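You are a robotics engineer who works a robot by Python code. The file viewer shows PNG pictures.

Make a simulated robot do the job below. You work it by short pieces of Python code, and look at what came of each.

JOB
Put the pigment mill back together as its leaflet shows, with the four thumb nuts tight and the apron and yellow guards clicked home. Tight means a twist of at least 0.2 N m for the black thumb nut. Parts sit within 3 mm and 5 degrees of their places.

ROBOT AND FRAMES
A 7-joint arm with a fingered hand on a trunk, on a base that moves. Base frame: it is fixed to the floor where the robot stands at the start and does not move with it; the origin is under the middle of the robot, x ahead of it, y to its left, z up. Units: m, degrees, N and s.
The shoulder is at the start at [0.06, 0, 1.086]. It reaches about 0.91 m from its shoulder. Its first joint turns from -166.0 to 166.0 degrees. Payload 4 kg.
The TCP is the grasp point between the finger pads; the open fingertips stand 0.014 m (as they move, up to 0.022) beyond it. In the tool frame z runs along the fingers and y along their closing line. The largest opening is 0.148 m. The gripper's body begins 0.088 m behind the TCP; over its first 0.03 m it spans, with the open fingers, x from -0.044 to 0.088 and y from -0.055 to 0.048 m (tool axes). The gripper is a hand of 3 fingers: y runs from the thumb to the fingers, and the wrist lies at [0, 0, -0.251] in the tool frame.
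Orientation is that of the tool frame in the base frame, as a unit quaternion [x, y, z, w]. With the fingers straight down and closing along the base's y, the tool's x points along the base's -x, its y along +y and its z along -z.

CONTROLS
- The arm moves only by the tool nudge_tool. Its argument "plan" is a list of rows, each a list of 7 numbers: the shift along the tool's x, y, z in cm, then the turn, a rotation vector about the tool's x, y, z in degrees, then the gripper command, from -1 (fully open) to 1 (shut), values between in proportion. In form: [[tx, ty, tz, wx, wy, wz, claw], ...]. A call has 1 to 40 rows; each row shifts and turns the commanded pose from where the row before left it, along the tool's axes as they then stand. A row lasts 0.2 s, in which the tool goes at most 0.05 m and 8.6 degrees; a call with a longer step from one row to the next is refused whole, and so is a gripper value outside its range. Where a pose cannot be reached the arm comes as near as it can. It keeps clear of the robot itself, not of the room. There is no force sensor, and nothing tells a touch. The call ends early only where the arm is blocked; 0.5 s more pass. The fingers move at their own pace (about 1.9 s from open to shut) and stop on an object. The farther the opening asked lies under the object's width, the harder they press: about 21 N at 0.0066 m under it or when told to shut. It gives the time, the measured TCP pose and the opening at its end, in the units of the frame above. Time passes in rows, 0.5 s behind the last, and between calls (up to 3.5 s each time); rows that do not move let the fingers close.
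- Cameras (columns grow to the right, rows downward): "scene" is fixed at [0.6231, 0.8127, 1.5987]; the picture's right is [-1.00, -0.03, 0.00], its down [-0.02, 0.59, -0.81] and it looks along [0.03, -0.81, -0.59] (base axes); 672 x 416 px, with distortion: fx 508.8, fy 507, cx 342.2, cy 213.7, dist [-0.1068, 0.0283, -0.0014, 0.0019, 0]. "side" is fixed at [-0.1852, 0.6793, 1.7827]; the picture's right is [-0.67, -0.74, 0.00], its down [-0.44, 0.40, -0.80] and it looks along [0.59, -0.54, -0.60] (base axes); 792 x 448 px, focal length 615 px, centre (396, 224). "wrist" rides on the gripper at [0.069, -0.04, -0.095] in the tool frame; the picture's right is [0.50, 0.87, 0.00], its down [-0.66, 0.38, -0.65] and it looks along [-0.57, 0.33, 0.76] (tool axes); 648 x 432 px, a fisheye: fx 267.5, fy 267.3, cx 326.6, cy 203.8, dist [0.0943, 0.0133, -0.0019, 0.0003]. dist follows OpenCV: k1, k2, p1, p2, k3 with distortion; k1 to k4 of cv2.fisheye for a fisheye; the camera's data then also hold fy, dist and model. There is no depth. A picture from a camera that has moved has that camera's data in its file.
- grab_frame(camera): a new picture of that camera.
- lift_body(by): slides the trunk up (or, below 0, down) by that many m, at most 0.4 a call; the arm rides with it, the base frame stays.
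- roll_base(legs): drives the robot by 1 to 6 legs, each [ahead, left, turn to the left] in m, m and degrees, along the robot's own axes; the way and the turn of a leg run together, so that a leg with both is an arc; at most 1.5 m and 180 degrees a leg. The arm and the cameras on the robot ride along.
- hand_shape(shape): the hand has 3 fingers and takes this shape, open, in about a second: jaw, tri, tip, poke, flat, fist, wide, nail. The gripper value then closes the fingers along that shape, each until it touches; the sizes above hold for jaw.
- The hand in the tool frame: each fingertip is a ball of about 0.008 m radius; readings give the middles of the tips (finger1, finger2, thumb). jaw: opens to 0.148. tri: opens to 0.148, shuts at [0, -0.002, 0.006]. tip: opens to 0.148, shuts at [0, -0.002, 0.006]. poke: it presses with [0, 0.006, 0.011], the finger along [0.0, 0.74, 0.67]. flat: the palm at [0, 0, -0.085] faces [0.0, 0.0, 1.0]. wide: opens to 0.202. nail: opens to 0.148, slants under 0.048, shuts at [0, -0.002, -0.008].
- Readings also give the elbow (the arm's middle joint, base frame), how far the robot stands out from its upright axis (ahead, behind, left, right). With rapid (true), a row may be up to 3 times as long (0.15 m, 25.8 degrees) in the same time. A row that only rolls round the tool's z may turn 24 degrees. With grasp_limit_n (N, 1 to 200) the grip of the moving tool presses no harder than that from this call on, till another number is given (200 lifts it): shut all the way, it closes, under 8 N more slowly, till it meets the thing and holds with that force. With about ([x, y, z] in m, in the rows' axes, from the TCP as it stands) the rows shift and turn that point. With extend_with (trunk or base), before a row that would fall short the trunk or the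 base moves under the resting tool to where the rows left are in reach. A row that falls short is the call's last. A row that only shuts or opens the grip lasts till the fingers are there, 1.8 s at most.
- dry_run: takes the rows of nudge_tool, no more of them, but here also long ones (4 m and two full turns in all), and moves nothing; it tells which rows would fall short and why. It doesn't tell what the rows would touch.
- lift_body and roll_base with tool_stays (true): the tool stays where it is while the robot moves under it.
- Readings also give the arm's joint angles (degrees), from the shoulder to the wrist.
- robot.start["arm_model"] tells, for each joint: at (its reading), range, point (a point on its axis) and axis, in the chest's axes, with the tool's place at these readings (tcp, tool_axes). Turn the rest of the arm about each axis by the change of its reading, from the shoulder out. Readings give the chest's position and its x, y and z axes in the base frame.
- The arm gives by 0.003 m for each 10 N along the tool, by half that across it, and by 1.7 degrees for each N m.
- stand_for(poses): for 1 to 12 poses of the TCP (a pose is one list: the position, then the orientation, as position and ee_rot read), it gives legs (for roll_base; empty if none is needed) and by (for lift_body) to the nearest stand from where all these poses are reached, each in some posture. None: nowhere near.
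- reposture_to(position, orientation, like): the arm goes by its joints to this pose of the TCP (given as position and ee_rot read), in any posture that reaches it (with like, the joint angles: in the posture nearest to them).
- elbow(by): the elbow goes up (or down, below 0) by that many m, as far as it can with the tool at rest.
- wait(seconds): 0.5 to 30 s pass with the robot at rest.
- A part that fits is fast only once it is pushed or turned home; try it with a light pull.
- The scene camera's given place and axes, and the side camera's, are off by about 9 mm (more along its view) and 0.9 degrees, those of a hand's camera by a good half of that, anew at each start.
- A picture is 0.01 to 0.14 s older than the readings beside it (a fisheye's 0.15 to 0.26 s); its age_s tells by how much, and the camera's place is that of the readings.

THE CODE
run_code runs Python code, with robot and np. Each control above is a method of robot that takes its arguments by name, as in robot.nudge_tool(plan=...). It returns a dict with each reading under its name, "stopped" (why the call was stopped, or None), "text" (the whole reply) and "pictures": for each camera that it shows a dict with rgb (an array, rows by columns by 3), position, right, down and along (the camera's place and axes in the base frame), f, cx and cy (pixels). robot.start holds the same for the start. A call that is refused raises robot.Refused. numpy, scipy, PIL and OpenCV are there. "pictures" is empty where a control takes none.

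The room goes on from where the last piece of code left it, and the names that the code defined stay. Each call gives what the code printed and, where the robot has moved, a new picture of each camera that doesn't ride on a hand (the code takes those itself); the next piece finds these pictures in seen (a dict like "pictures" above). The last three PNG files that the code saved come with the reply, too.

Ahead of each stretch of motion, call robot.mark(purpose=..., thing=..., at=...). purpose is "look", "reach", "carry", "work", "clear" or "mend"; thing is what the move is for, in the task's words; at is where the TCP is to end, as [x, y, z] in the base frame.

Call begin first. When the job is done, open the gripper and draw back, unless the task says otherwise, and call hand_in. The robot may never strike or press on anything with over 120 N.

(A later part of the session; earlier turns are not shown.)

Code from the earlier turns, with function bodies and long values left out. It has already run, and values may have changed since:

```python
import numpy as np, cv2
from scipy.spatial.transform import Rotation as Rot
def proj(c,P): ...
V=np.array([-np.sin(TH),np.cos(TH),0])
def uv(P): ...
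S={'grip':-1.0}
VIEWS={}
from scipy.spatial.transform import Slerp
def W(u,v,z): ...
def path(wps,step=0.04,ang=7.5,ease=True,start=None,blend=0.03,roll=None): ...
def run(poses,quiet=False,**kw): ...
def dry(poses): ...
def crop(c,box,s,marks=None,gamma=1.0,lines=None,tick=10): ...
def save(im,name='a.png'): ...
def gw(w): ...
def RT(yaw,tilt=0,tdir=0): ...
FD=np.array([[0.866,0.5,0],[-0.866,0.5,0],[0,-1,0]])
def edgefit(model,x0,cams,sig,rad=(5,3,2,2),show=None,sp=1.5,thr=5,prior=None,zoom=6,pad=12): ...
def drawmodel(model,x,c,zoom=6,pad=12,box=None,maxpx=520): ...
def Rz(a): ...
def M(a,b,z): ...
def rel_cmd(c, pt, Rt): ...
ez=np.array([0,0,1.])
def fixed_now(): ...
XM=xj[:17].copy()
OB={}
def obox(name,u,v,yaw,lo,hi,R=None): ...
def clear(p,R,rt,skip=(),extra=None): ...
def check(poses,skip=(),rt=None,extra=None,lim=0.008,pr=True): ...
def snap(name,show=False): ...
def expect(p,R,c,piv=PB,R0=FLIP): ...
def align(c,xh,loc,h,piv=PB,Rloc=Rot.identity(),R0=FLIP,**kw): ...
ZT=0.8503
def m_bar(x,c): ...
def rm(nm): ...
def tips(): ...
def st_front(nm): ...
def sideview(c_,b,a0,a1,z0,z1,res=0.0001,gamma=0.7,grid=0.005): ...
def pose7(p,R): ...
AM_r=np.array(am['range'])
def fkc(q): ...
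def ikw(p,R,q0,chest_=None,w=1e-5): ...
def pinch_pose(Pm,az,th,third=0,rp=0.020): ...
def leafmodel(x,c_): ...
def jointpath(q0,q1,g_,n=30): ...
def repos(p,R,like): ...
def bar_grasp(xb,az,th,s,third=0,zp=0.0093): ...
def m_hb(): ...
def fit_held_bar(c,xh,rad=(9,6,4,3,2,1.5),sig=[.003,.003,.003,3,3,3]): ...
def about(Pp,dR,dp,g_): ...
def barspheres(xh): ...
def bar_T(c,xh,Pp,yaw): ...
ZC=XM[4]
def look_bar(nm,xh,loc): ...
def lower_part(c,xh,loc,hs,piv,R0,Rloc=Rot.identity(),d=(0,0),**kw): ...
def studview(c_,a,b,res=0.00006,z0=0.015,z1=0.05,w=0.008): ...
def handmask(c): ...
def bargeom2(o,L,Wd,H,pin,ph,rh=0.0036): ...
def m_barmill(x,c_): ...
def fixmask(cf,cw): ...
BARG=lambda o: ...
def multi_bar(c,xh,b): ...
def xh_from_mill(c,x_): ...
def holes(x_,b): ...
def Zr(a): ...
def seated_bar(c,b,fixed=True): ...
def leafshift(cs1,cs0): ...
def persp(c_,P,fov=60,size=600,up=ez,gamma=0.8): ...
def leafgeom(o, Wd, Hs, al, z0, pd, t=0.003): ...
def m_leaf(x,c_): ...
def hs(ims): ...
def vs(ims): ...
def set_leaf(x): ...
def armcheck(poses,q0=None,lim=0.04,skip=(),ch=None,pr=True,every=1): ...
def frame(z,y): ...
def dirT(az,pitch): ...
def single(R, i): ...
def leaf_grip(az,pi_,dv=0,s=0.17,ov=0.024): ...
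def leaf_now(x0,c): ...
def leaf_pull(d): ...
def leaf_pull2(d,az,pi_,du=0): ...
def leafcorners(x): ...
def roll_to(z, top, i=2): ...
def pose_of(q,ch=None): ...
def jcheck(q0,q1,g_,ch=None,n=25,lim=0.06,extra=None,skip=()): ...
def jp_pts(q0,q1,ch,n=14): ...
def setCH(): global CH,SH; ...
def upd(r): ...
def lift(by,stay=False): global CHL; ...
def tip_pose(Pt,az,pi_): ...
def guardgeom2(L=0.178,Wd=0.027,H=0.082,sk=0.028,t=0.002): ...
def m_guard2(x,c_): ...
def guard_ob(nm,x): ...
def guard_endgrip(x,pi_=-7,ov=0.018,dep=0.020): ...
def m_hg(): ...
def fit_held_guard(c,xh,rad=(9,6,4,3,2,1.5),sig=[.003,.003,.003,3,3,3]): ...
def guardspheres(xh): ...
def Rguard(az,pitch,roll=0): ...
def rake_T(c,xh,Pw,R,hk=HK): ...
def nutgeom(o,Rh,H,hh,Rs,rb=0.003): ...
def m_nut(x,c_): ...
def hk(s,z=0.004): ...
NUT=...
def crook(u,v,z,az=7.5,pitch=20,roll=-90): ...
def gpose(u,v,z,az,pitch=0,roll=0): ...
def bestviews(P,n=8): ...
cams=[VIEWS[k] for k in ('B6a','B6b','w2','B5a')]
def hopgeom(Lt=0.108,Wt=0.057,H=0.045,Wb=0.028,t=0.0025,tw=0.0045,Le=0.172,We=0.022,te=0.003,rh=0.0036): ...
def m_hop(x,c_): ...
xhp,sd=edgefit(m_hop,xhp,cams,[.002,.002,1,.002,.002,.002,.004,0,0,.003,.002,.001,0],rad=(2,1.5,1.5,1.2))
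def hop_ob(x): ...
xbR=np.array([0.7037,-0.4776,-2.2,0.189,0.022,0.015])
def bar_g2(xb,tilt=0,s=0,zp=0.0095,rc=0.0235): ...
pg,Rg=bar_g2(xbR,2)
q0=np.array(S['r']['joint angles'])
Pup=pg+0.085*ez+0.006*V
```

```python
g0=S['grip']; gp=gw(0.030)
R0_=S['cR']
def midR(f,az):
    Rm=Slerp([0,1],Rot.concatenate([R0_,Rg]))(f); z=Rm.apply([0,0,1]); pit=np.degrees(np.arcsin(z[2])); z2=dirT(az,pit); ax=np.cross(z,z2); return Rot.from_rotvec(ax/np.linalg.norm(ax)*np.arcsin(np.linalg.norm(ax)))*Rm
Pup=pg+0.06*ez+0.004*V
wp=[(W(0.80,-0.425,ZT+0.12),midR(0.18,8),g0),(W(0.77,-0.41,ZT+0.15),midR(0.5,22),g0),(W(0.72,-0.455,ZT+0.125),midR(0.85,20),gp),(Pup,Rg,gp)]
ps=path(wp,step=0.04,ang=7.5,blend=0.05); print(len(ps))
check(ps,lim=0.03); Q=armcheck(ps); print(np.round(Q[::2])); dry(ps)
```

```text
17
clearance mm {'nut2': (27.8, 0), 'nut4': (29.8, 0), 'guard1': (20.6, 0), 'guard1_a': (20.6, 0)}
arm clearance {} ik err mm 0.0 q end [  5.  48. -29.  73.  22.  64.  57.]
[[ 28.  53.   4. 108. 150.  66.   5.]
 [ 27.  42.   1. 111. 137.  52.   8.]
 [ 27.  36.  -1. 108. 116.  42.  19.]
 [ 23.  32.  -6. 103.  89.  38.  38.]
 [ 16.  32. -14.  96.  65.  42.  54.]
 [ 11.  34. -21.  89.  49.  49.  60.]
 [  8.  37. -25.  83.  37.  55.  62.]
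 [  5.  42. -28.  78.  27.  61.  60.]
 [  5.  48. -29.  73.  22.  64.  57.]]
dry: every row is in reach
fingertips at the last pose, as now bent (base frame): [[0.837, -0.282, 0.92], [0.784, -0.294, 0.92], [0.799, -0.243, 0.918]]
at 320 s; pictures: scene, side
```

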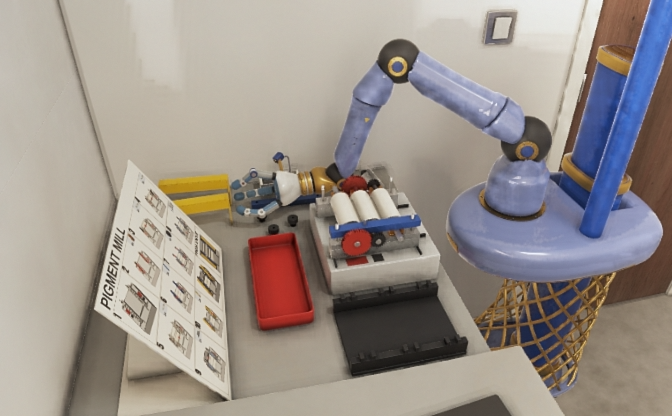

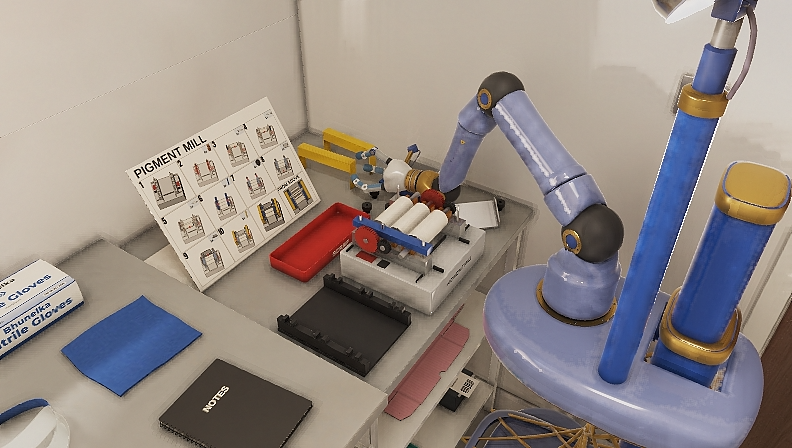

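```python
wp=[(p,R,g0) for p,R,g in wp]
robot.mark(purpose='reach',thing='right blue bar',at=[float(x) for x in pg])
ps=path(wp,step=0.04,ang=7.5,blend=0.05)
run(ps+[ps[-1]]*2)
c=snap('Ma')
xb,sd=edgefit(m_bar,xbR,[c],[.004,.004,2,0,0,0],rad=(9,6,4,3,2,1.5)); print(xb,sd,edgefit.q)
x2,sd=edgefit(m_hop,xhp,[c],[.004,.004,2]+[0]*10,rad=(6,4,3,2,1.5)); print(x2[:3],sd[:3],edgefit.q)
save(drawmodel(lambda x,c_:m_bar(xb,c_)+m_hop(x2,c_),None,c,2,box=(0,0,648,432),maxpx=1300),'a.png'); print(tips())
```

```text
t 324.2 stop None p [ 0.8073 -0.2725  0.9257] err mm [ 0.8 -0.1 -0.3] deg [-0.1   0.22 -0.08] w 0.0461 q [7.5, 46.9, -24.3, 73.0, 17.7, 63.3, 59.9] trunk [-0.517, 0.073]
[ 0.7002 -0.4776 -1.9357  0.189   0.022   0.015 ] [0.0002 0.0001 0.0537 0.     0.     0.    ] (199, 0.21530494871482853)
[ 0.7131 -0.5505 -0.1162] [0.0001 0.0001 0.0609] (467, 0.2992106826601388)
[[26.9, 15.2, 6.2], [-26.9, 16.0, 5.8], [0.1, -31.6, 6.4]]
at 324 s; pictures: scene, side, a.png
```

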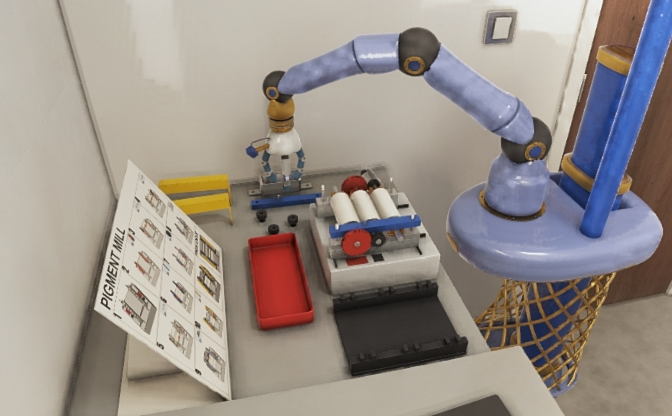

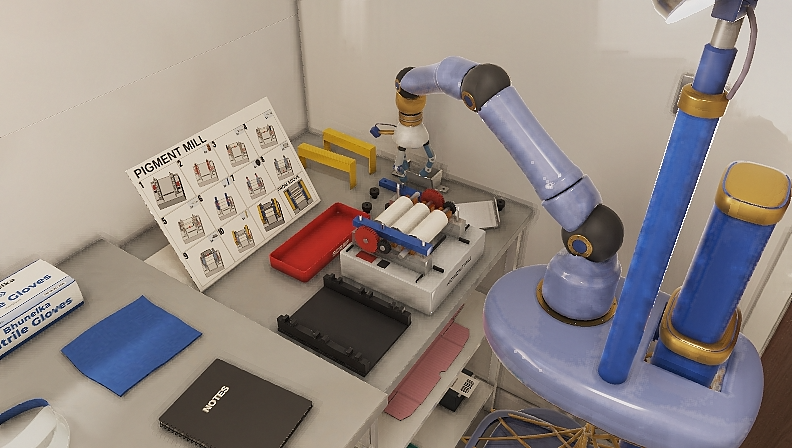

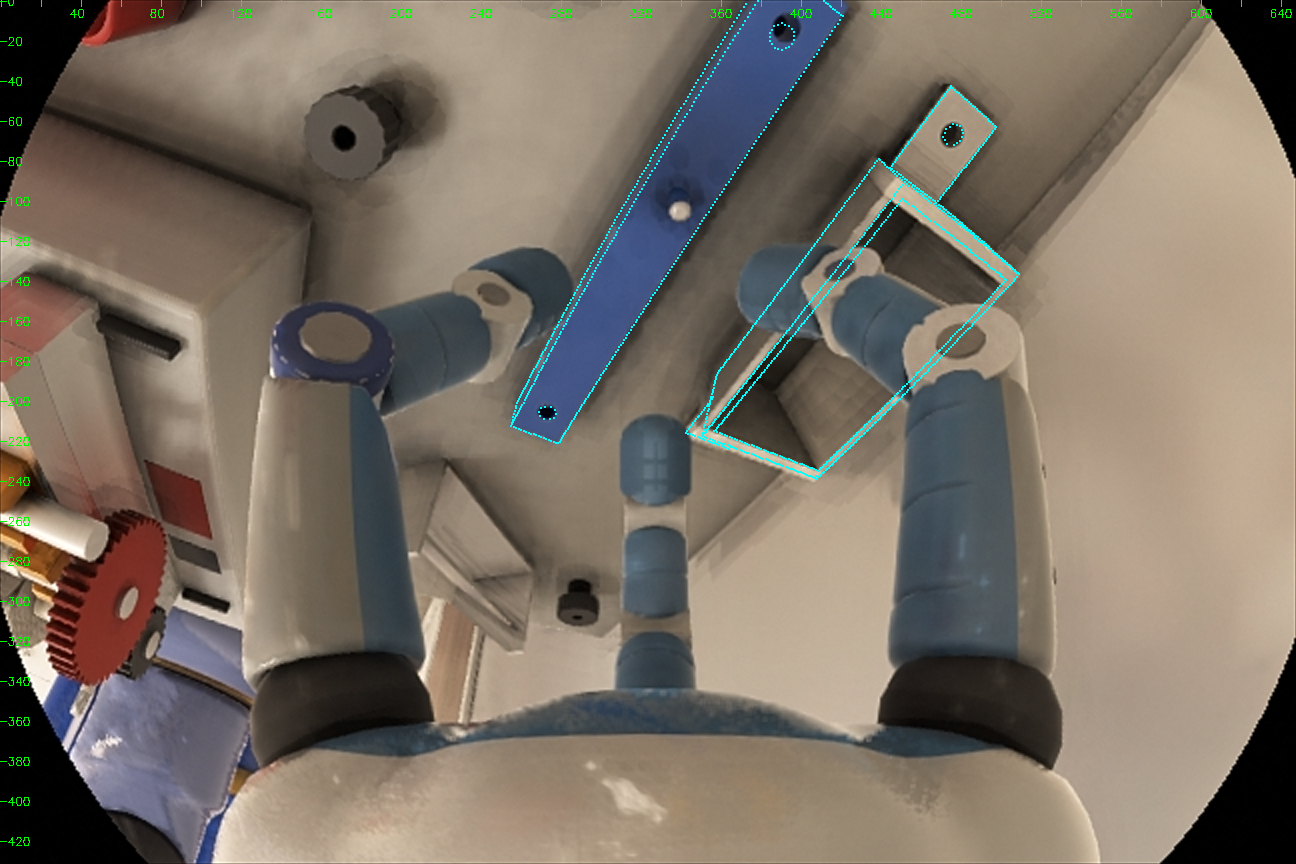

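```python
for s in (0,0.005,0.01,0.015,0.02):
    p,R=bar_g2(xb,2,s)
    pts=np.array([W(xb[0],xb[1],ZT+0.015)+Rz(xb[2]).apply([a,0,0]) for a in (0.08,-0.08)]); loc=R.inv().apply(pts-p)
    print(s,np.round(proj(c,c['P']+c['Rt'].apply(loc))).tolist())
print(XM); print([ (k,OB[k][2:] if len(OB[k])==4 else OB[k][1:]) for k in OB if k.startswith('seatR1') or k.startswith('seatR2')])
```

```text
0 [[426.0, 18.0], [258.0, 261.0]]
0.005 [[418.0, 29.0], [256.0, 265.0]]
0.01 [[410.0, 41.0], [254.0, 269.0]]
0.015 [[402.0, 52.0], [251.0, 272.0]]
0.02 [[394.0, 63.0], [249.0, 276.0]]
[ 0.5599 -0.2385 -0.6307  0.9205  0.9587  0.1242 -0.1315  0.1043  0.075   0.028  -0.0947  0.0948  0.0449  0.0311  0.0172  0.0799  0.9987]
[('seatR1', (Rotation.from_matrix(array([[ 0.9661, -0.2583,  0.    ],
                            [ 0.2583,  0.9661,  0.    ],
                            [ 0.    ,  0.    ,  1.    ]])), 0.022, 0.055, 0)), ('seatR1_s', (Rotation.from_matrix(array([[ 0.9661, -0.2583,  0.    ],
                            [ 0.2583,  0.9661,  0.    ],
                            [ 0.    ,  0.    ,  1.    ]])), 0.0065, 0.105, 0)), ('seatR1_g-1', (Rotation.from_matrix(array([[ 0.9661, -0.2583,  0.    ],
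                            [ 0.2583,  0.9661,  0.    ],
                            [ 0.    ,  0.    ,  1.    ]])), 0.032, 0.005, 0)), ('seatR1_g1', (Rotation.from_matrix(array([[ 0.9661, -0.2583,  0.    ],
                            [ 0.2583,  0.9661,  0.    ],
                            [ 0.    ,  0.    ,  1.    ]])), 0.017, 0.005, 0)), ('seatR2', (Rotation.from_matrix(array([[ 0.9661, -0.2583,  0.    ],
                            [ 0.2583,  0.9661,  0.    ],
                            [ 0.    ,  0.    ,  1.    ]])), 0.022, 0.055, 0)), ('seatR2_s', (Rotation.from_matrix(array([[ 0.9661, -0.2583,  0.    ],
                            [ 0.2583,  0.9661,  0.    ],
                            [ 0.    ,  0.    ,  1.    ]])), 0.0065, 0.105, 0)), ('seatR2_g-1', (Rotation.from_matrix(array([[ 0.9661, -0.2583,  0.    ],
                            [ 0.2583,  0.9661,  0.    ],
                            [ 0.    ,  0.    ,  1.    ]])), 0.017, 0.005, 0))]
at 324 s; pictures: none, as the robot has not moved
```

```python
xb[0]=0.701
pg,Rg=bar_g2(xb,2,0.001,zp=0.0095)
pc,Rc_=rel_cmd(c,pg,Rg)
ps=path([(pc+0.025*ez+0.002*V,Rc_,g0),(pc+0.001*V,Rc_,g0)],step=0.02,blend=0.01)
run(ps+[ps[-1]])
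print(tips(),uv(np.array(S['r']['fingertips'])*0+0) if False else '')
run([(pc+0.0005*V,Rc_,gw(0.036)),(pc,Rc_,gw(0.030)),(pc,Rc_,gw(0.025)),(pc,Rc_,gw(0.025))])
c=snap('Mb'); print(tips())
PBAR=np.array([0,0,0.0095]); RB0=Rg.inv()*Rz(xb[2])
xh=expect(W(xb[0],xb[1],ZT),Rz(xb[2]),c,PBAR,RB0); print(xh)
xh=fit_held_bar(c,xh)
save(drawmodel(m_hb(),xh,c,2,box=(100,0,560,330),maxpx=1300),'a.png')
```

```text
t 325.4 stop None p [ 0.8058 -0.2742  0.8668] err mm [0.3 1.2 0.6] deg [-0.23  0.23 -0.12] w 0.0462 q [8.0, 51.6, -23.0, 75.4, 18.9, 56.1, 58.7] trunk [-0.517, 0.073]
[[26.9, 15.2, 6.2], [-26.9, 16.0, 5.8], [0.1, -31.6, 6.4]] 
t 327.3 stop None p [ 0.8066 -0.2759  0.8657] err mm [ 0.8  0.5 -0.5] deg [-0.23  0.23 -0.12] w 0.029 q [8.1, 51.6, -22.9, 75.4, 18.9, 56.1, 58.6] trunk [-0.517, 0.073]
[[7.4, 9.2, 1.5], [-8.3, 8.6, 1.1], [0.6, -21.7, 5.1]]
[-0.0016 -0.005   0.0063  0.3108  0.1395  0.0389]
held [-1.02   -7.1539  3.7858] [-3.3435 -0.2071  0.1154] (194, 0.19587548170083313) sd [0.0971 0.0668 0.1792] world [ 0.7016 -0.476   0.8527] x [ 0.9994 -0.0355 -0.0059] y [ 0.035   0.9974 -0.0637]
tips on bar [[8.4, -16.4, 11.4], [-7.3, -15.8, 11.8], [1.6, 14.6, 8.5]]
at 327 s; pictures: scene, side, a.png
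```

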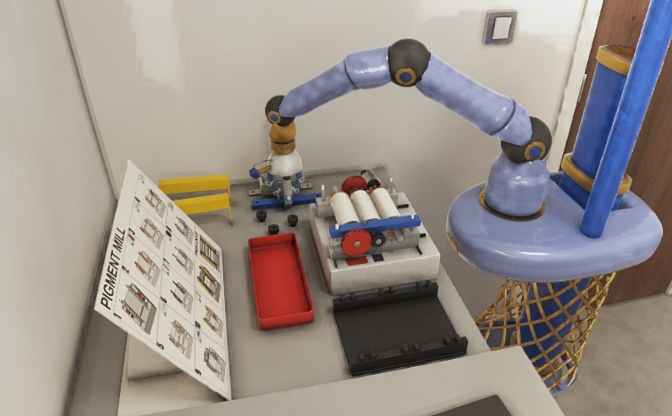

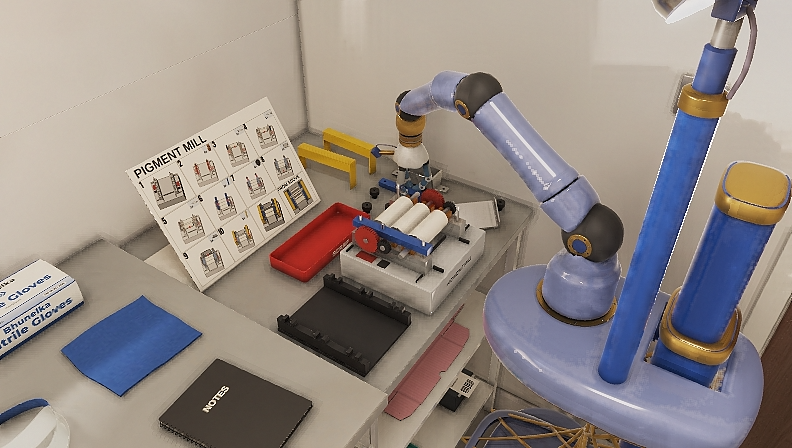

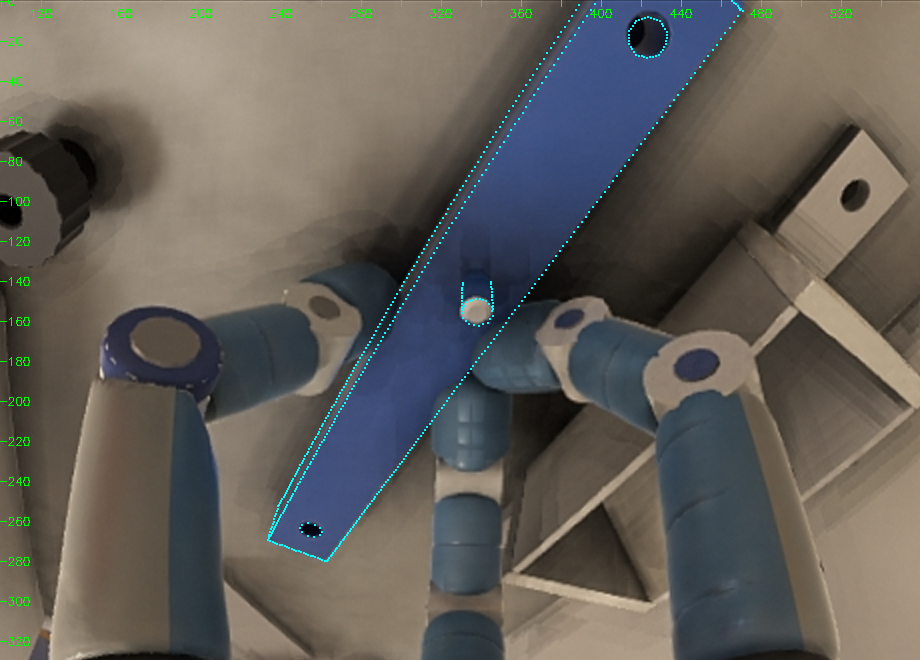

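```python
locR=np.array([0,-0.075,ZC+0.0415])
T1=bar_T(c,xh,W(0.701,-0.470,ZT+0.06),xb[2]); T2=bar_T(c,xh,W(0.68,-0.44,ZC+0.07),-1.5); T3=bar_T(c,xh,M(0,-0.085,ZC+0.075)+0*ez,XM[2]); T4=bar_T(c,xh,M(0,-0.075,ZC+0.0415+0.012+0.0095),XM[2])
ps=path([T1,T2,T3,T4],step=0.035,blend=0.04)
check(ps,rt=0.018,extra=barspheres(xh),lim=0.02,skip=('barR',)); armcheck(ps); dry(ps)
robot.mark(purpose='carry',thing='right blue bar',at=[float(x) for x in T4[0]])
run(ps+[ps[-1]]*2); rm('barR')
c,xh,d=look_bar('Mc',xh,locR)
x_=multi_bar(c,xh,-0.075); holes(x_,-0.075)
```

```text
clearance mm {'table': (19.5, 0), 'studFR': (13.5, 10), 'studNR': (12.7, 10), 'seatR1_g-1': (16.2, 10), 'apron': (6.9, 0), 'hop3': (14.1, 0)}
arm clearance {} ik err mm 0.0 q end [-11.  10. -23. 112.   6.  60.  76.]
dry: every row is in reach
fingertips at the last pose, as now bent (base frame): [[0.634, -0.165, 1.023], [0.62, -0.169, 1.023], [0.619, -0.136, 1.02]]
t 330.4 stop None p [ 0.625  -0.1578  1.0246] err mm [-0.1  1.2 -0.6] deg [0.02 0.04 0.02] w 0.0284 q [-11.8, 9.7, -23.6, 111.4, 6.4, 59.7, 75.9] trunk [-0.517, 0.073]
held [-0.5265 -7.5038  4.4659] [-5.6755  0.9024 -0.2738] (208, 0.11513660266974346) sd [0.1172 0.0515 0.1742] world [ 0.5597 -0.3133  1.0112] x [ 0.9997 -0.0026  0.0233] y [ 0.0035  0.9993 -0.0369]
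tips on bar [[8.3, -16.1, 10.4], [-8.1, -16.5, 10.9], [-0.2, 16.6, 8.7]]
mill [-0.4629  0.2967] -0.018317314441853694 -0.12901263787464587 [ 0.0398 -0.0406] (241, 0.25224790764801946)
part vs seat mm [ 1.09 -0.07 11.15] deg [-2.15 -1.3   0.48]
 hole -1 [ 1.11 -0.77 10.84]
 hole 1 [ 1.07  0.63 14.45]
[[7.8, 8.5, 2.4], [-8.6, 8.9, 2.1], [-0.8, -24.0, 6.3]] [ 0.3245  0.7309 -0.3427]
mill [ 0.0313 -2.6544] -0.07754027816308862 -1.6664966911016834 [ 0.1793 -0.1164] (320, 0.2161501239756675)
mill [-0.5937 -0.2837] 0.11757312088829064 -0.8358308005427362 [ 0.1769 -0.1068] (341, 0.23056204204000835)
1 [ 1.0956 -0.0866 52.606 ] [-2.2002 -1.2778  0.4676] (226, 0.1311898533746566)
2 [ 0.7465  1.2809 51.8812] [-2.5669 -1.363   0.203 ] (295, 0.12111555302245391)
3 [ 0.4105 -0.244  51.472 ] [-2.0252 -1.009   0.4167] (517, 0.23011049123336044)
holes [[0.43, -0.85, 8.57], [0.4, 0.36, 11.37]]
at 330 s; pictures: scene, side, a.png
```

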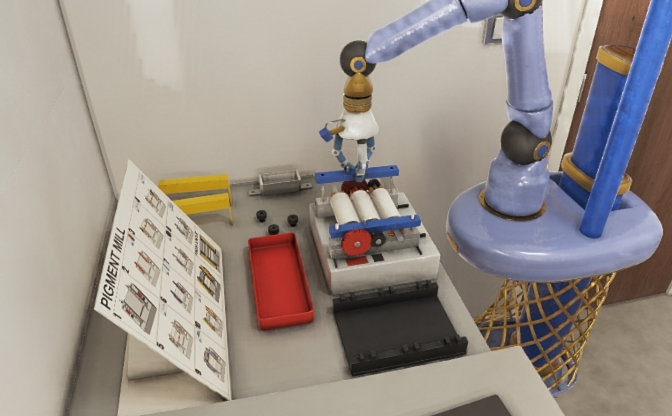

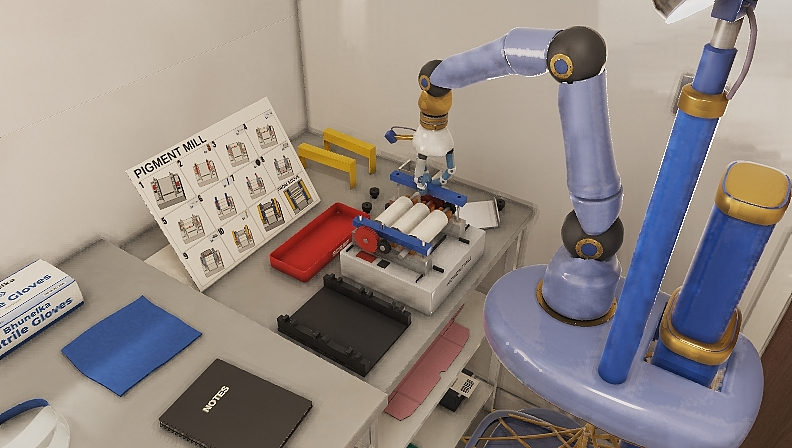

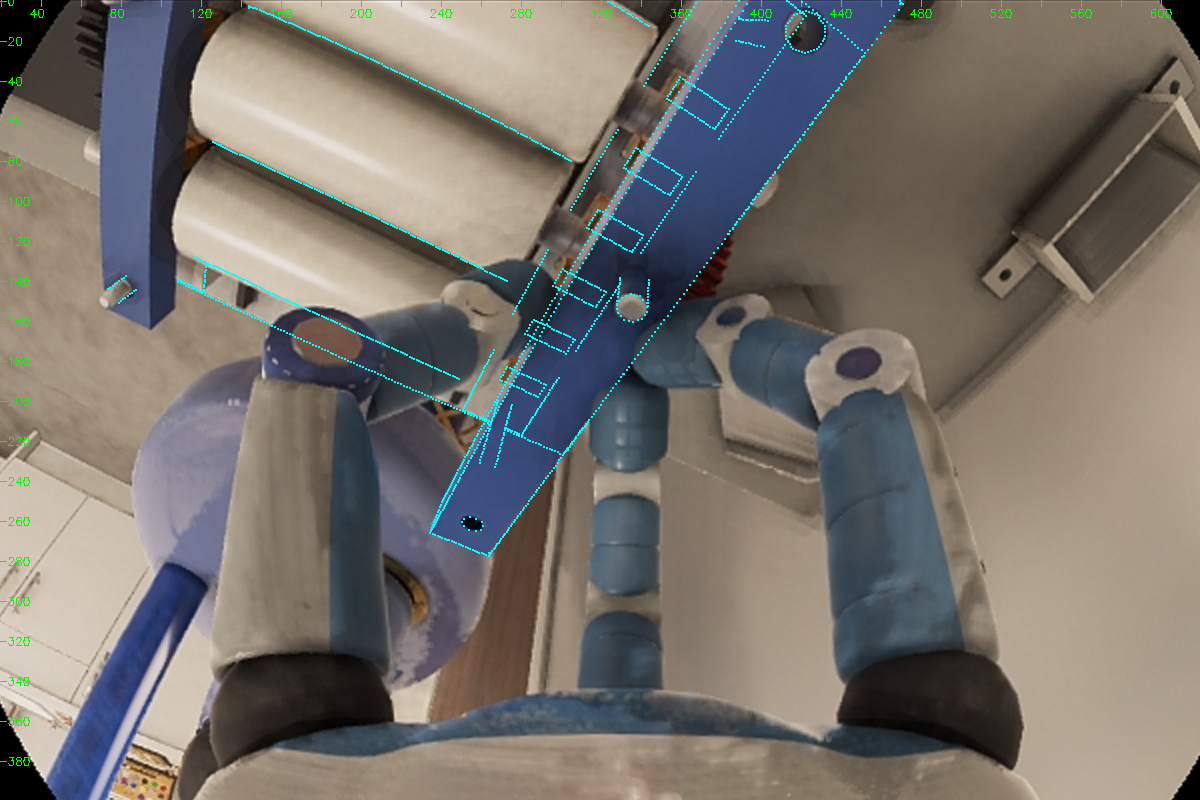

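```python
xm_=xh_from_mill(c,x_)
align(c,xm_,locR,0.003,piv=PBAR,R0=RB0,step=0.005,ang=1.5,settle=2)
c,xh,d=look_bar('Md',xh,locR)
x_=multi_bar(c,xh,-0.075); holes(x_,-0.075)
SC_,SD_=fixed_now()
mp,mR_=c['mill']
ims=[]
for s in (1,-1):
    P=M(s*0.08,-0.075,ZC+0.042)
    ims.append(hs([persp(cc,P,fov=np.degrees(2*np.arctan(0.025/np.linalg.norm(P-cc['position']))),size=400) for cc in (c,SC_,SD_)]))
save(vs(ims),'b.png')
```

```text
t 331.5 stop None p [ 0.6243 -0.1584  1.019 ] err mm [-0.7  0.9  1. ] deg [-0.37 -0.01  0.12] w 0.0284 q [-10.5, 11.1, -23.6, 111.1, 8.7, 60.2, 73.7] trunk [-0.517, 0.073]
held [-0.9168 -7.0694  4.4611] [-6.2519  0.8496  0.0464] (210, 0.1345252962879788) sd [0.1103 0.0512 0.1704] world [ 0.5579 -0.3137  1.005 ] x [ 0.9999 -0.0129  0.0048] y [ 0.013   0.9998 -0.0168]
tips on bar [[8.2, -15.8, 11.4], [-6.9, -16.3, 11.5], [0.1, 17.0, 8.9]]
mill [-1.2281  0.6373] 0.12316589108070164 0.7170486158659405 [-0.0601  0.0032] (244, 0.17086935120507107)
part vs seat mm [-0.16 -0.89  4.06] deg [-0.9  -0.28 -0.23]
 hole -1 [-0.16 -0.57  5.17]
 hole 1 [-0.16 -1.21  5.95]
[[7.2, 8.5, 1.3], [-7.9, 9.0, 1.4], [-0.8, -24.0, 6.3]] [-0.6222  0.4901  0.5841]
mill [ 0.0615 -2.5363] -0.08961459291369178 -1.5585983745734868 [ 0.1709 -0.125 ] (317, 0.21811067373330056)
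mill [-0.6537 -0.1499] 0.15104061006283465 -0.7480317187767758 [ 0.1775 -0.1054] (336, 0.21256343998616486)
1 [-0.1515 -0.9052 45.5089] [-0.9444 -0.2238 -0.2475] (232, 0.14394002274913442)
2 [ 0.2845  0.756  45.4177] [-1.3136 -0.3931 -0.496 ] (292, 0.12085160868344735)
3 [-0.3586 -0.9849 44.9191] [-0.983  -0.058  -0.2813] (520, 0.21399891284407768)
holes [[-0.36, -0.59, 3.33], [-0.36, -1.38, 3.5]]
at 332 s; pictures: scene, side, a.png, b.png
```

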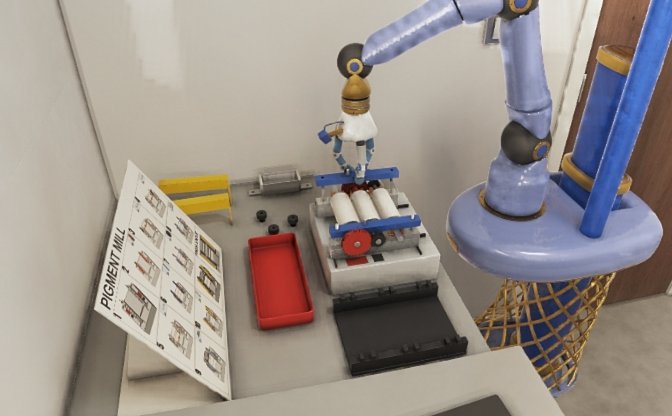

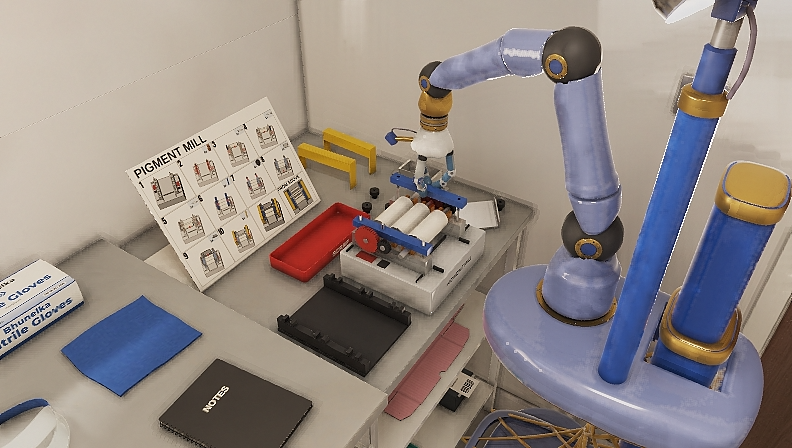

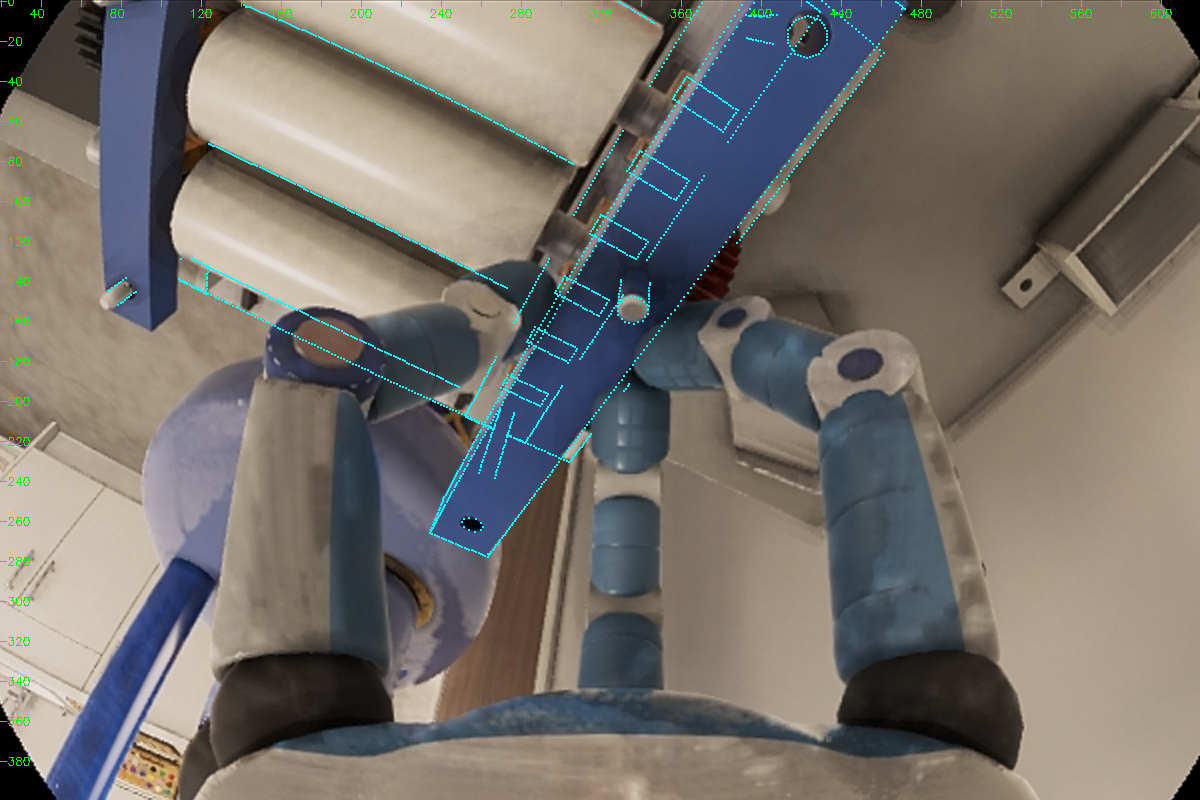

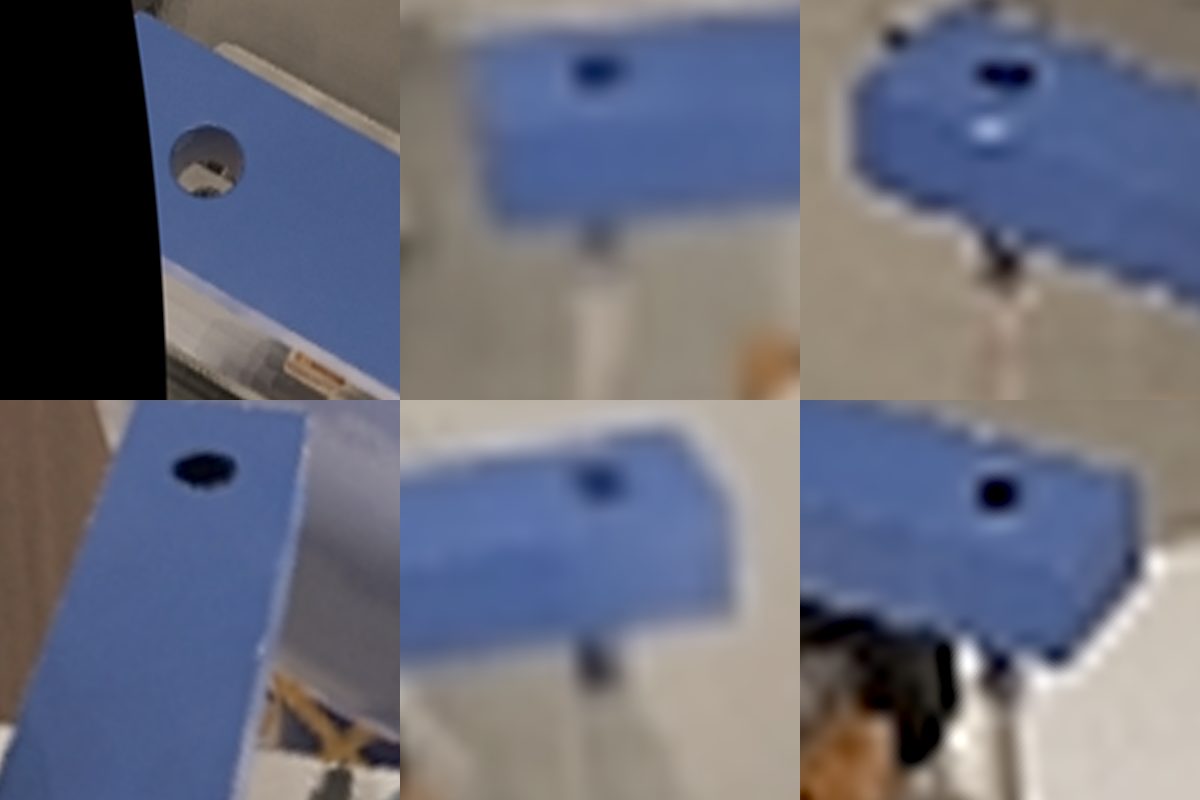

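```python
xm_=xh_from_mill(c,x_)
lower_part(c,xm_,locR,[0.0025,0.0015,0.0,-0.0015,-0.003,-0.0045,-0.0045,-0.0045],PBAR,RB0,d=(-0.0001,-0.0001))
c,xh,d=look_bar('Me',xh,locR)
x_=multi_bar(c,xh,-0.075); holes(x_,-0.075)
SC_,SD_=fixed_now()
ims=[]
for s in (1,-1):
    P=M(s*0.08,-0.075,ZC+0.042)
    ims.append(hs([persp(cc,P,fov=np.degrees(2*np.arctan(0.025/np.linalg.norm(P-cc['position']))),size=400) for cc in (c,SC_,SD_)]))
save(vs(ims),'b.png')
```

```text
t 333.2 stop None p [ 0.6265 -0.1568  1.0096] err mm [ 1.4  1.8 -0.4] deg [-0.1   0.18 -0.16] w 0.0284 q [-9.8, 12.1, -23.5, 111.4, 10.3, 59.6, 72.1] trunk [-0.517, 0.073]
held [-0.4785 -7.2101  4.0772] [-6.2757  0.8888  0.1052] (213, 0.12890530103197748) sd [0.1333 0.0566 0.1836] world [ 0.5599 -0.3126  0.9971] x [ 0.9999 -0.0142  0.0015] y [0.0142 0.9999 0.0023]
tips on bar [[7.7, -15.9, 11.0], [-7.4, -16.4, 11.1], [-0.4, 16.9, 8.5]]
mill [0.021  0.3365] 0.10740265195059984 0.48631715933761016 [ 0.0268 -0.122 ] (237, 0.1315276985824467)
part vs seat mm [ 0.73  0.58 -3.55] deg [ 0.1   0.03 -0.29]
 hole -1 [ 0.74  0.98 -2.  ]
 hole 1 [ 0.73  0.17 -2.1 ]
[[7.2, 8.5, 1.3], [-7.9, 9.0, 1.4], [-0.8, -24.0, 6.3]] [0.6266 0.9172 0.1354]
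mill [ 0.1039 -2.4748] -0.0883408358386627 -1.4339199004372982 [ 0.1667 -0.1294] (310, 0.2136599964588951)
mill [-0.6698 -0.1879] 0.14456003261597472 -0.714016242791101 [ 0.1768 -0.1139] (328, 0.21127055274357873)
1 [ 1.0318  0.6213 38.2392] [ 0.0173 -0.0258 -0.2744] (226, 0.16666986166882702)
2 [ 0.8774  2.1078 37.5712] [-0.5017 -0.1319 -0.5834] (292, 0.13813317393227717)
3 [ 0.0978  0.4432 37.0267] [ 0.0923  0.2425 -0.3673] (519, 0.23523904929243533)
holes [[0.1, 0.96, -4.13], [0.1, -0.07, -4.81]]
at 333 s; pictures: scene, side, a.png, b.png
```

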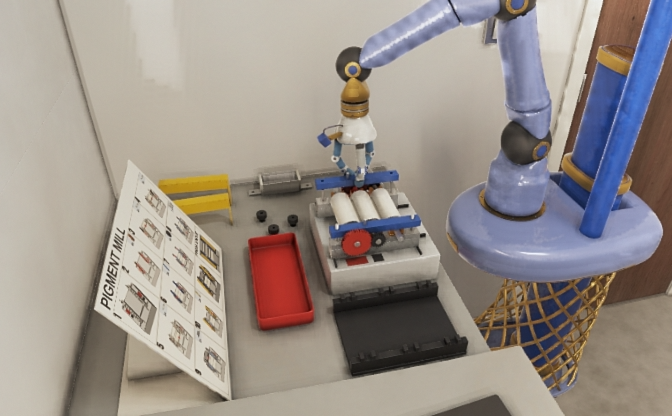

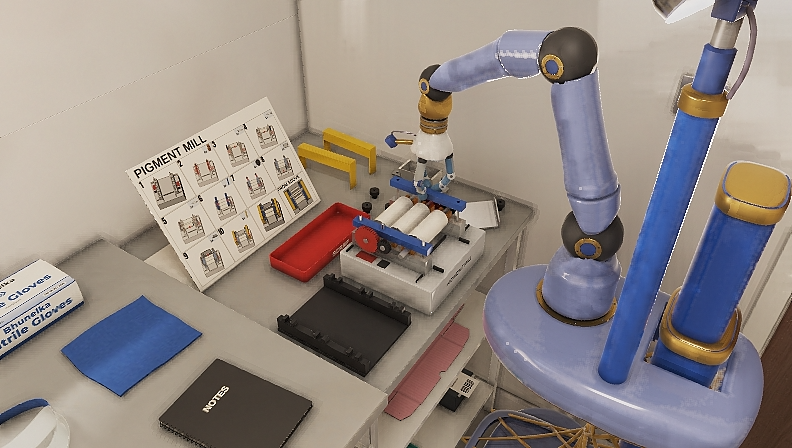

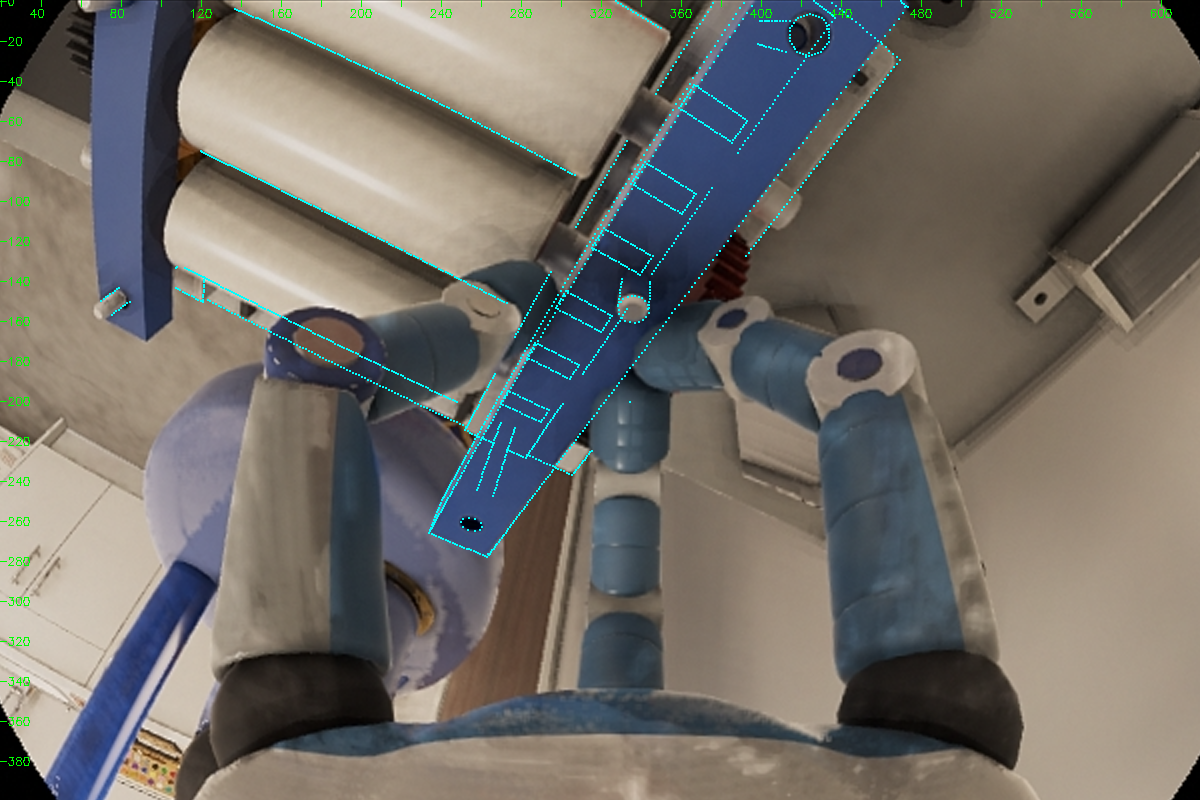

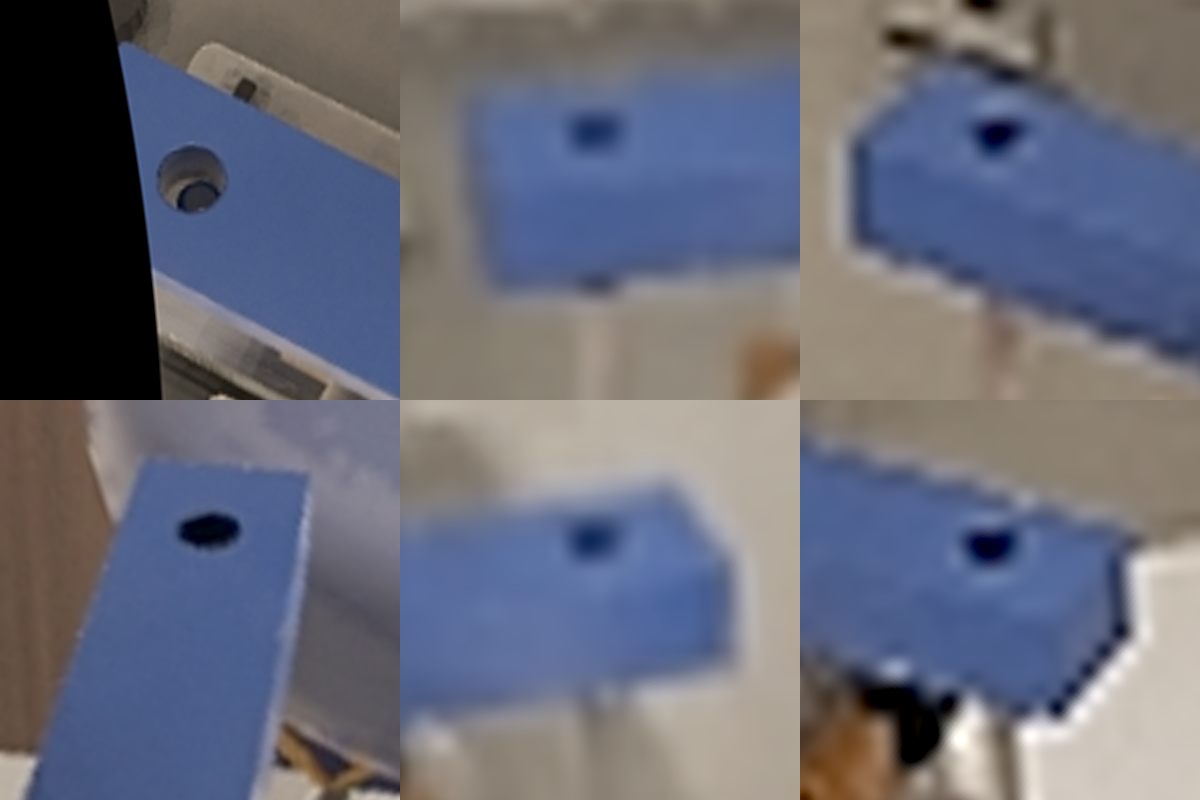

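```python
print(OB['base'][2:],uv(OB['base'][0]))
def nut_grasp(n,yaw,tilt=0,tdir=0,zp=0.0175):
    R=RT(yaw,tilt,tdir); return W(n[0],n[1],ZT+zp)-R.apply([0,0,0.006]),R
for nm in ('nut1','nut2','nut4','nut3'):
    o=[]
    for yaw in range(0,360,15):
        p,R=nut_grasp(NUT[nm],yaw); d=clear(p,R,0.028,skip=(nm,'table','barR')); k=min(d,key=d.get); o.append((yaw,k,int(d[k]*1000)))
    print(nm,o)
qn=np.array(S['r']['joint angles'])
for st in [(0.08,-0.075),(0.08,0.075),(-0.08,-0.075),(-0.08,0.075)]:
    q,e,pts=ikw(M(*st,ZC+0.06),RT(180),qn); print(st,np.round(q),round(e*1000,2))
for nm in NUT:
    q,e,pts=ikw(*nut_grasp(NUT[nm],180),qn); print(nm,np.round(q),round(e*1000,2),np.round(uv(pts[3]),2))
print(AM_r)
```

```text
(array([-0.1315, -0.1242,  0.8495]), array([0.1043, 0.1242, 0.9205])) [ 0.5599 -0.2385  0.    ]
nut1 [(0, 'base', -17), (15, 'base', -8), (30, 'base', 5), (45, 'trayR', 14), (60, 'trayN', 13), (75, 'base', 14), (90, 'base', 1), (105, 'base', -10), (120, 'base', -17), (135, 'base', -8), (150, 'base', 5), (165, 'base', 17), (180, 'nut4', 12), (195, 'nut4', 13), (210, 'base', 0), (225, 'base', -11), (240, 'base', -17), (255, 'base', -9), (270, 'studFR', 0), (285, 'studFR', -16), (300, 'seat1-1', 1), (315, 'seatR0_s', 3), (330, 'base', 1), (345, 'base', -10)]
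nut2 [(0, 'trayR', 6), (15, 'trayR', -2), (30, 'trayR', -7), (45, 'trayR', -9), (60, 'trayR', -10), (75, 'trayR', -9), (90, 'trayR', -7), (105, 'trayR', -2), (120, 'trayR', 6), (135, 'trayR', 2), (150, 'trayR', -2), (165, 'trayR', -5), (180, 'trayR', -6), (195, 'trayR', -5), (210, 'trayR', -2), (225, 'trayR', 2), (240, 'trayR', 6), (255, 'trayR', -2), (270, 'trayR', -7), (285, 'trayR', -9), (300, 'trayR', -10), (315, 'trayR', -9), (330, 'trayR', -7), (345, 'trayR', -2)]
nut4 [(0, 'nut1', 14), (15, 'nut1', 15), (30, 'nut1', 22), (45, 'nut2', 15), (60, 'nut2', 9), (75, 'guard1', 8), (90, 'guard1', 6), (105, 'guard1', 10), (120, 'nut1', 14), (135, 'nut1', 15), (150, 'nut1', 22), (165, 'nut2', 18), (180, 'nut2', 14), (195, 'guard1', 9), (210, 'guard1', 7), (225, 'guard1', 11), (240, 'nut1', 20), (255, 'nut1', 20), (270, 'nut2', 25), (285, 'nut2', 15), (300, 'nut2', 9), (315, 'nut2', 9), (330, 'guard1', 7), (345, 'guard1', 11)]
nut3 [(0, 'wallR', -15), (15, 'wallR', -27), (30, 'wallR', -41), (45, 'wallR', -49), (60, 'wallR', -52), (75, 'wallR', -49), (90, 'wallR', -41), (105, 'wallR', -27), (120, 'wallR', -14), (135, 'wallR', -12), (150, 'wallR', -6), (165, 'apron', -1), (180, 'apron', 2), (195, 'wallR', 1), (210, 'wallR', -6), (225, 'wallR', -12), (240, 'wallR', -14), (255, 'wallR', -12), (270, 'wallR', -6), (285, 'apron', -1), (300, 'apron', 1), (315, 'wallR', 1), (330, 'wallR', -8), (345, 'wallR', -13)]
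(0.08, -0.075) [-11.  23. -23.  95.  10.  64.  76.] 0.0
(0.08, 0.075) [-26.  24. -19.  92.   9.  65.  96.] 0.0
(-0.08, -0.075) [-11.  -4. -20. 127.  -1.  56.  83.] 0.0
(-0.08, 0.075) [-25.  -1.  -7. 125.  -0.  56. 109.] 0.0
nut4 [  7.  60. -17.  56.  16.  67.  68.] 0.01 [ 0.48 -0.31  1.22]
nut1 [  1.  46. -18.  83.  16.  53.  67.] 0.0 [ 0.44 -0.28  1.29]
nut2 [ -1.  53. -17.  69.  16.  60.  72.] 0.0 [ 0.47 -0.27  1.25]
nut3 [ 27.  29. -21. 116.  16.  38.  32.] 0.0 [ 0.34 -0.36  1.36]
[[-164.  164.]
 [ -84.  118.]
 [-147.  147.]
 [   2.  147.]
 [-164.  164.]
 [-115.  115.]
 [-172.  172.]]
at 333 s; pictures: none, as the robot has not moved
```

```python
save(vs([hs([crop(VIEWS[k],(0,0,648,432),1.2,tick=100) for k in ('w3','w4')]),hs([crop(VIEWS[k],(0,0,648,432),1.2,tick=100) for k in ('Ph','Pi')])]),'a.png')
```

```text
at 333 s; pictures: a.png
```

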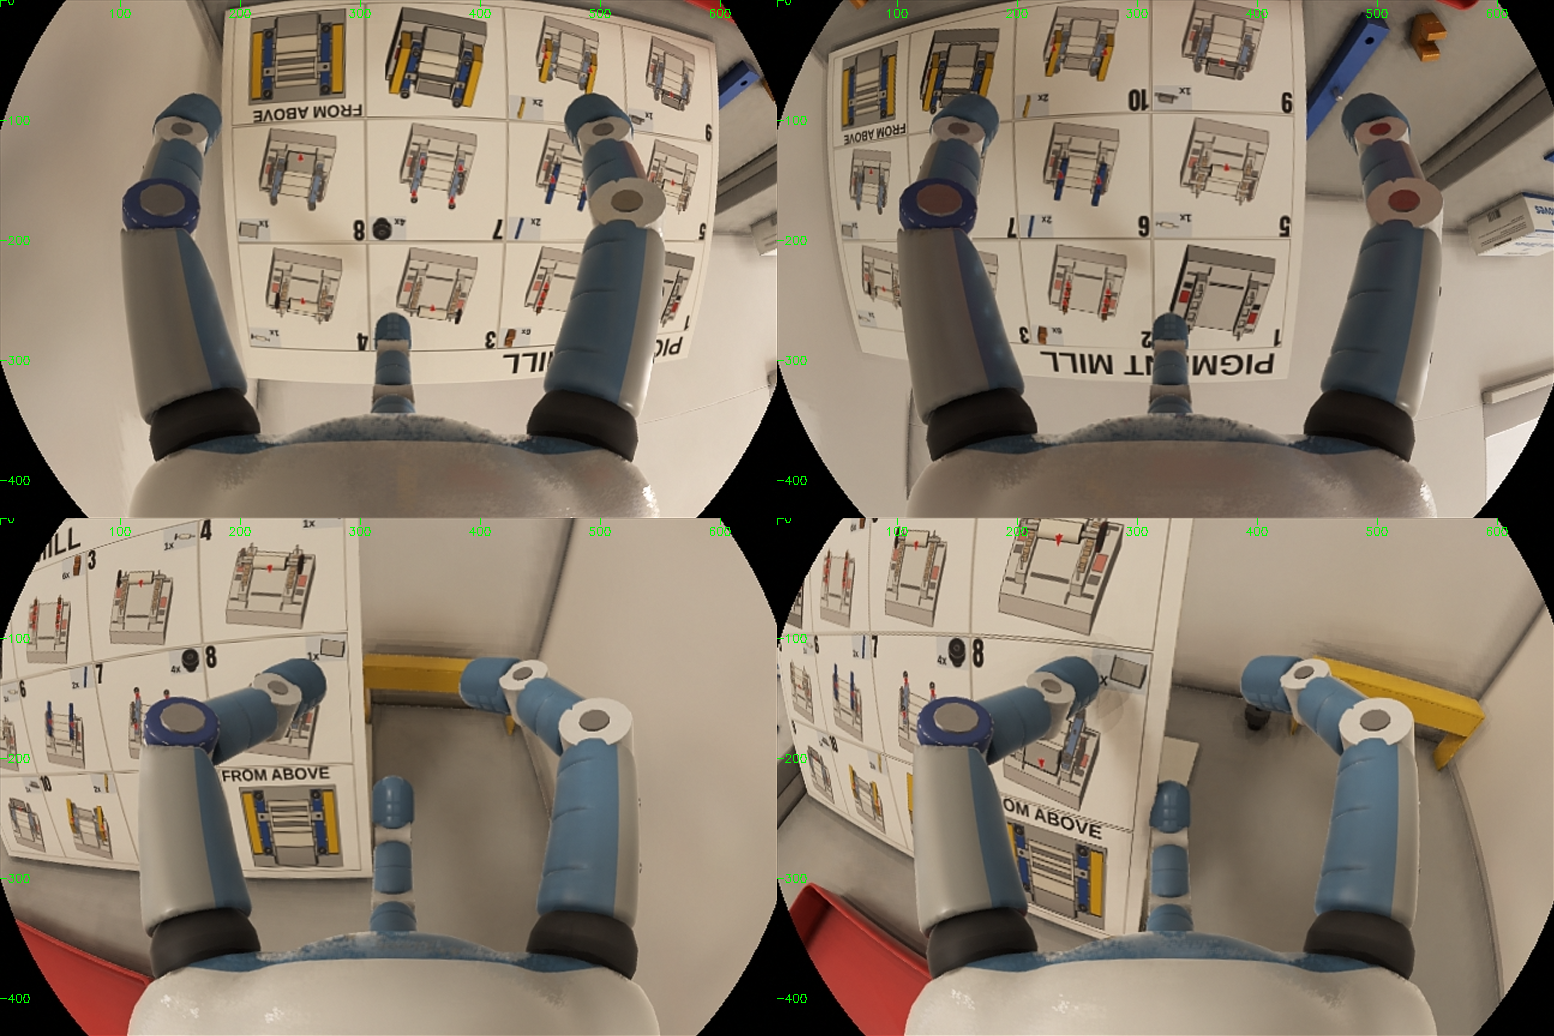

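```python
w3=VIEWS['w3']
def fl(im): return im[::-1,::-1].copy()
a=[crop(VIEWS['Pi'],(135,95,170,130),10,gamma=0.5,tick=100),fl(crop(w3,(300,172,335,207),10,gamma=0.5,tick=100)),fl(crop(w3,(325,95,400,180),5,gamma=0.8,tick=100))]
b=[fl(crop(w3,(315,0,410,95),6,gamma=0.6,tick=100)),crop(VIEWS['Ph'],(195,215,295,300),6,gamma=0.6,tick=100)]
save(vs([hs(a),hs(b)]),'a.png')
```

```text
at 333 s; pictures: a.png
```

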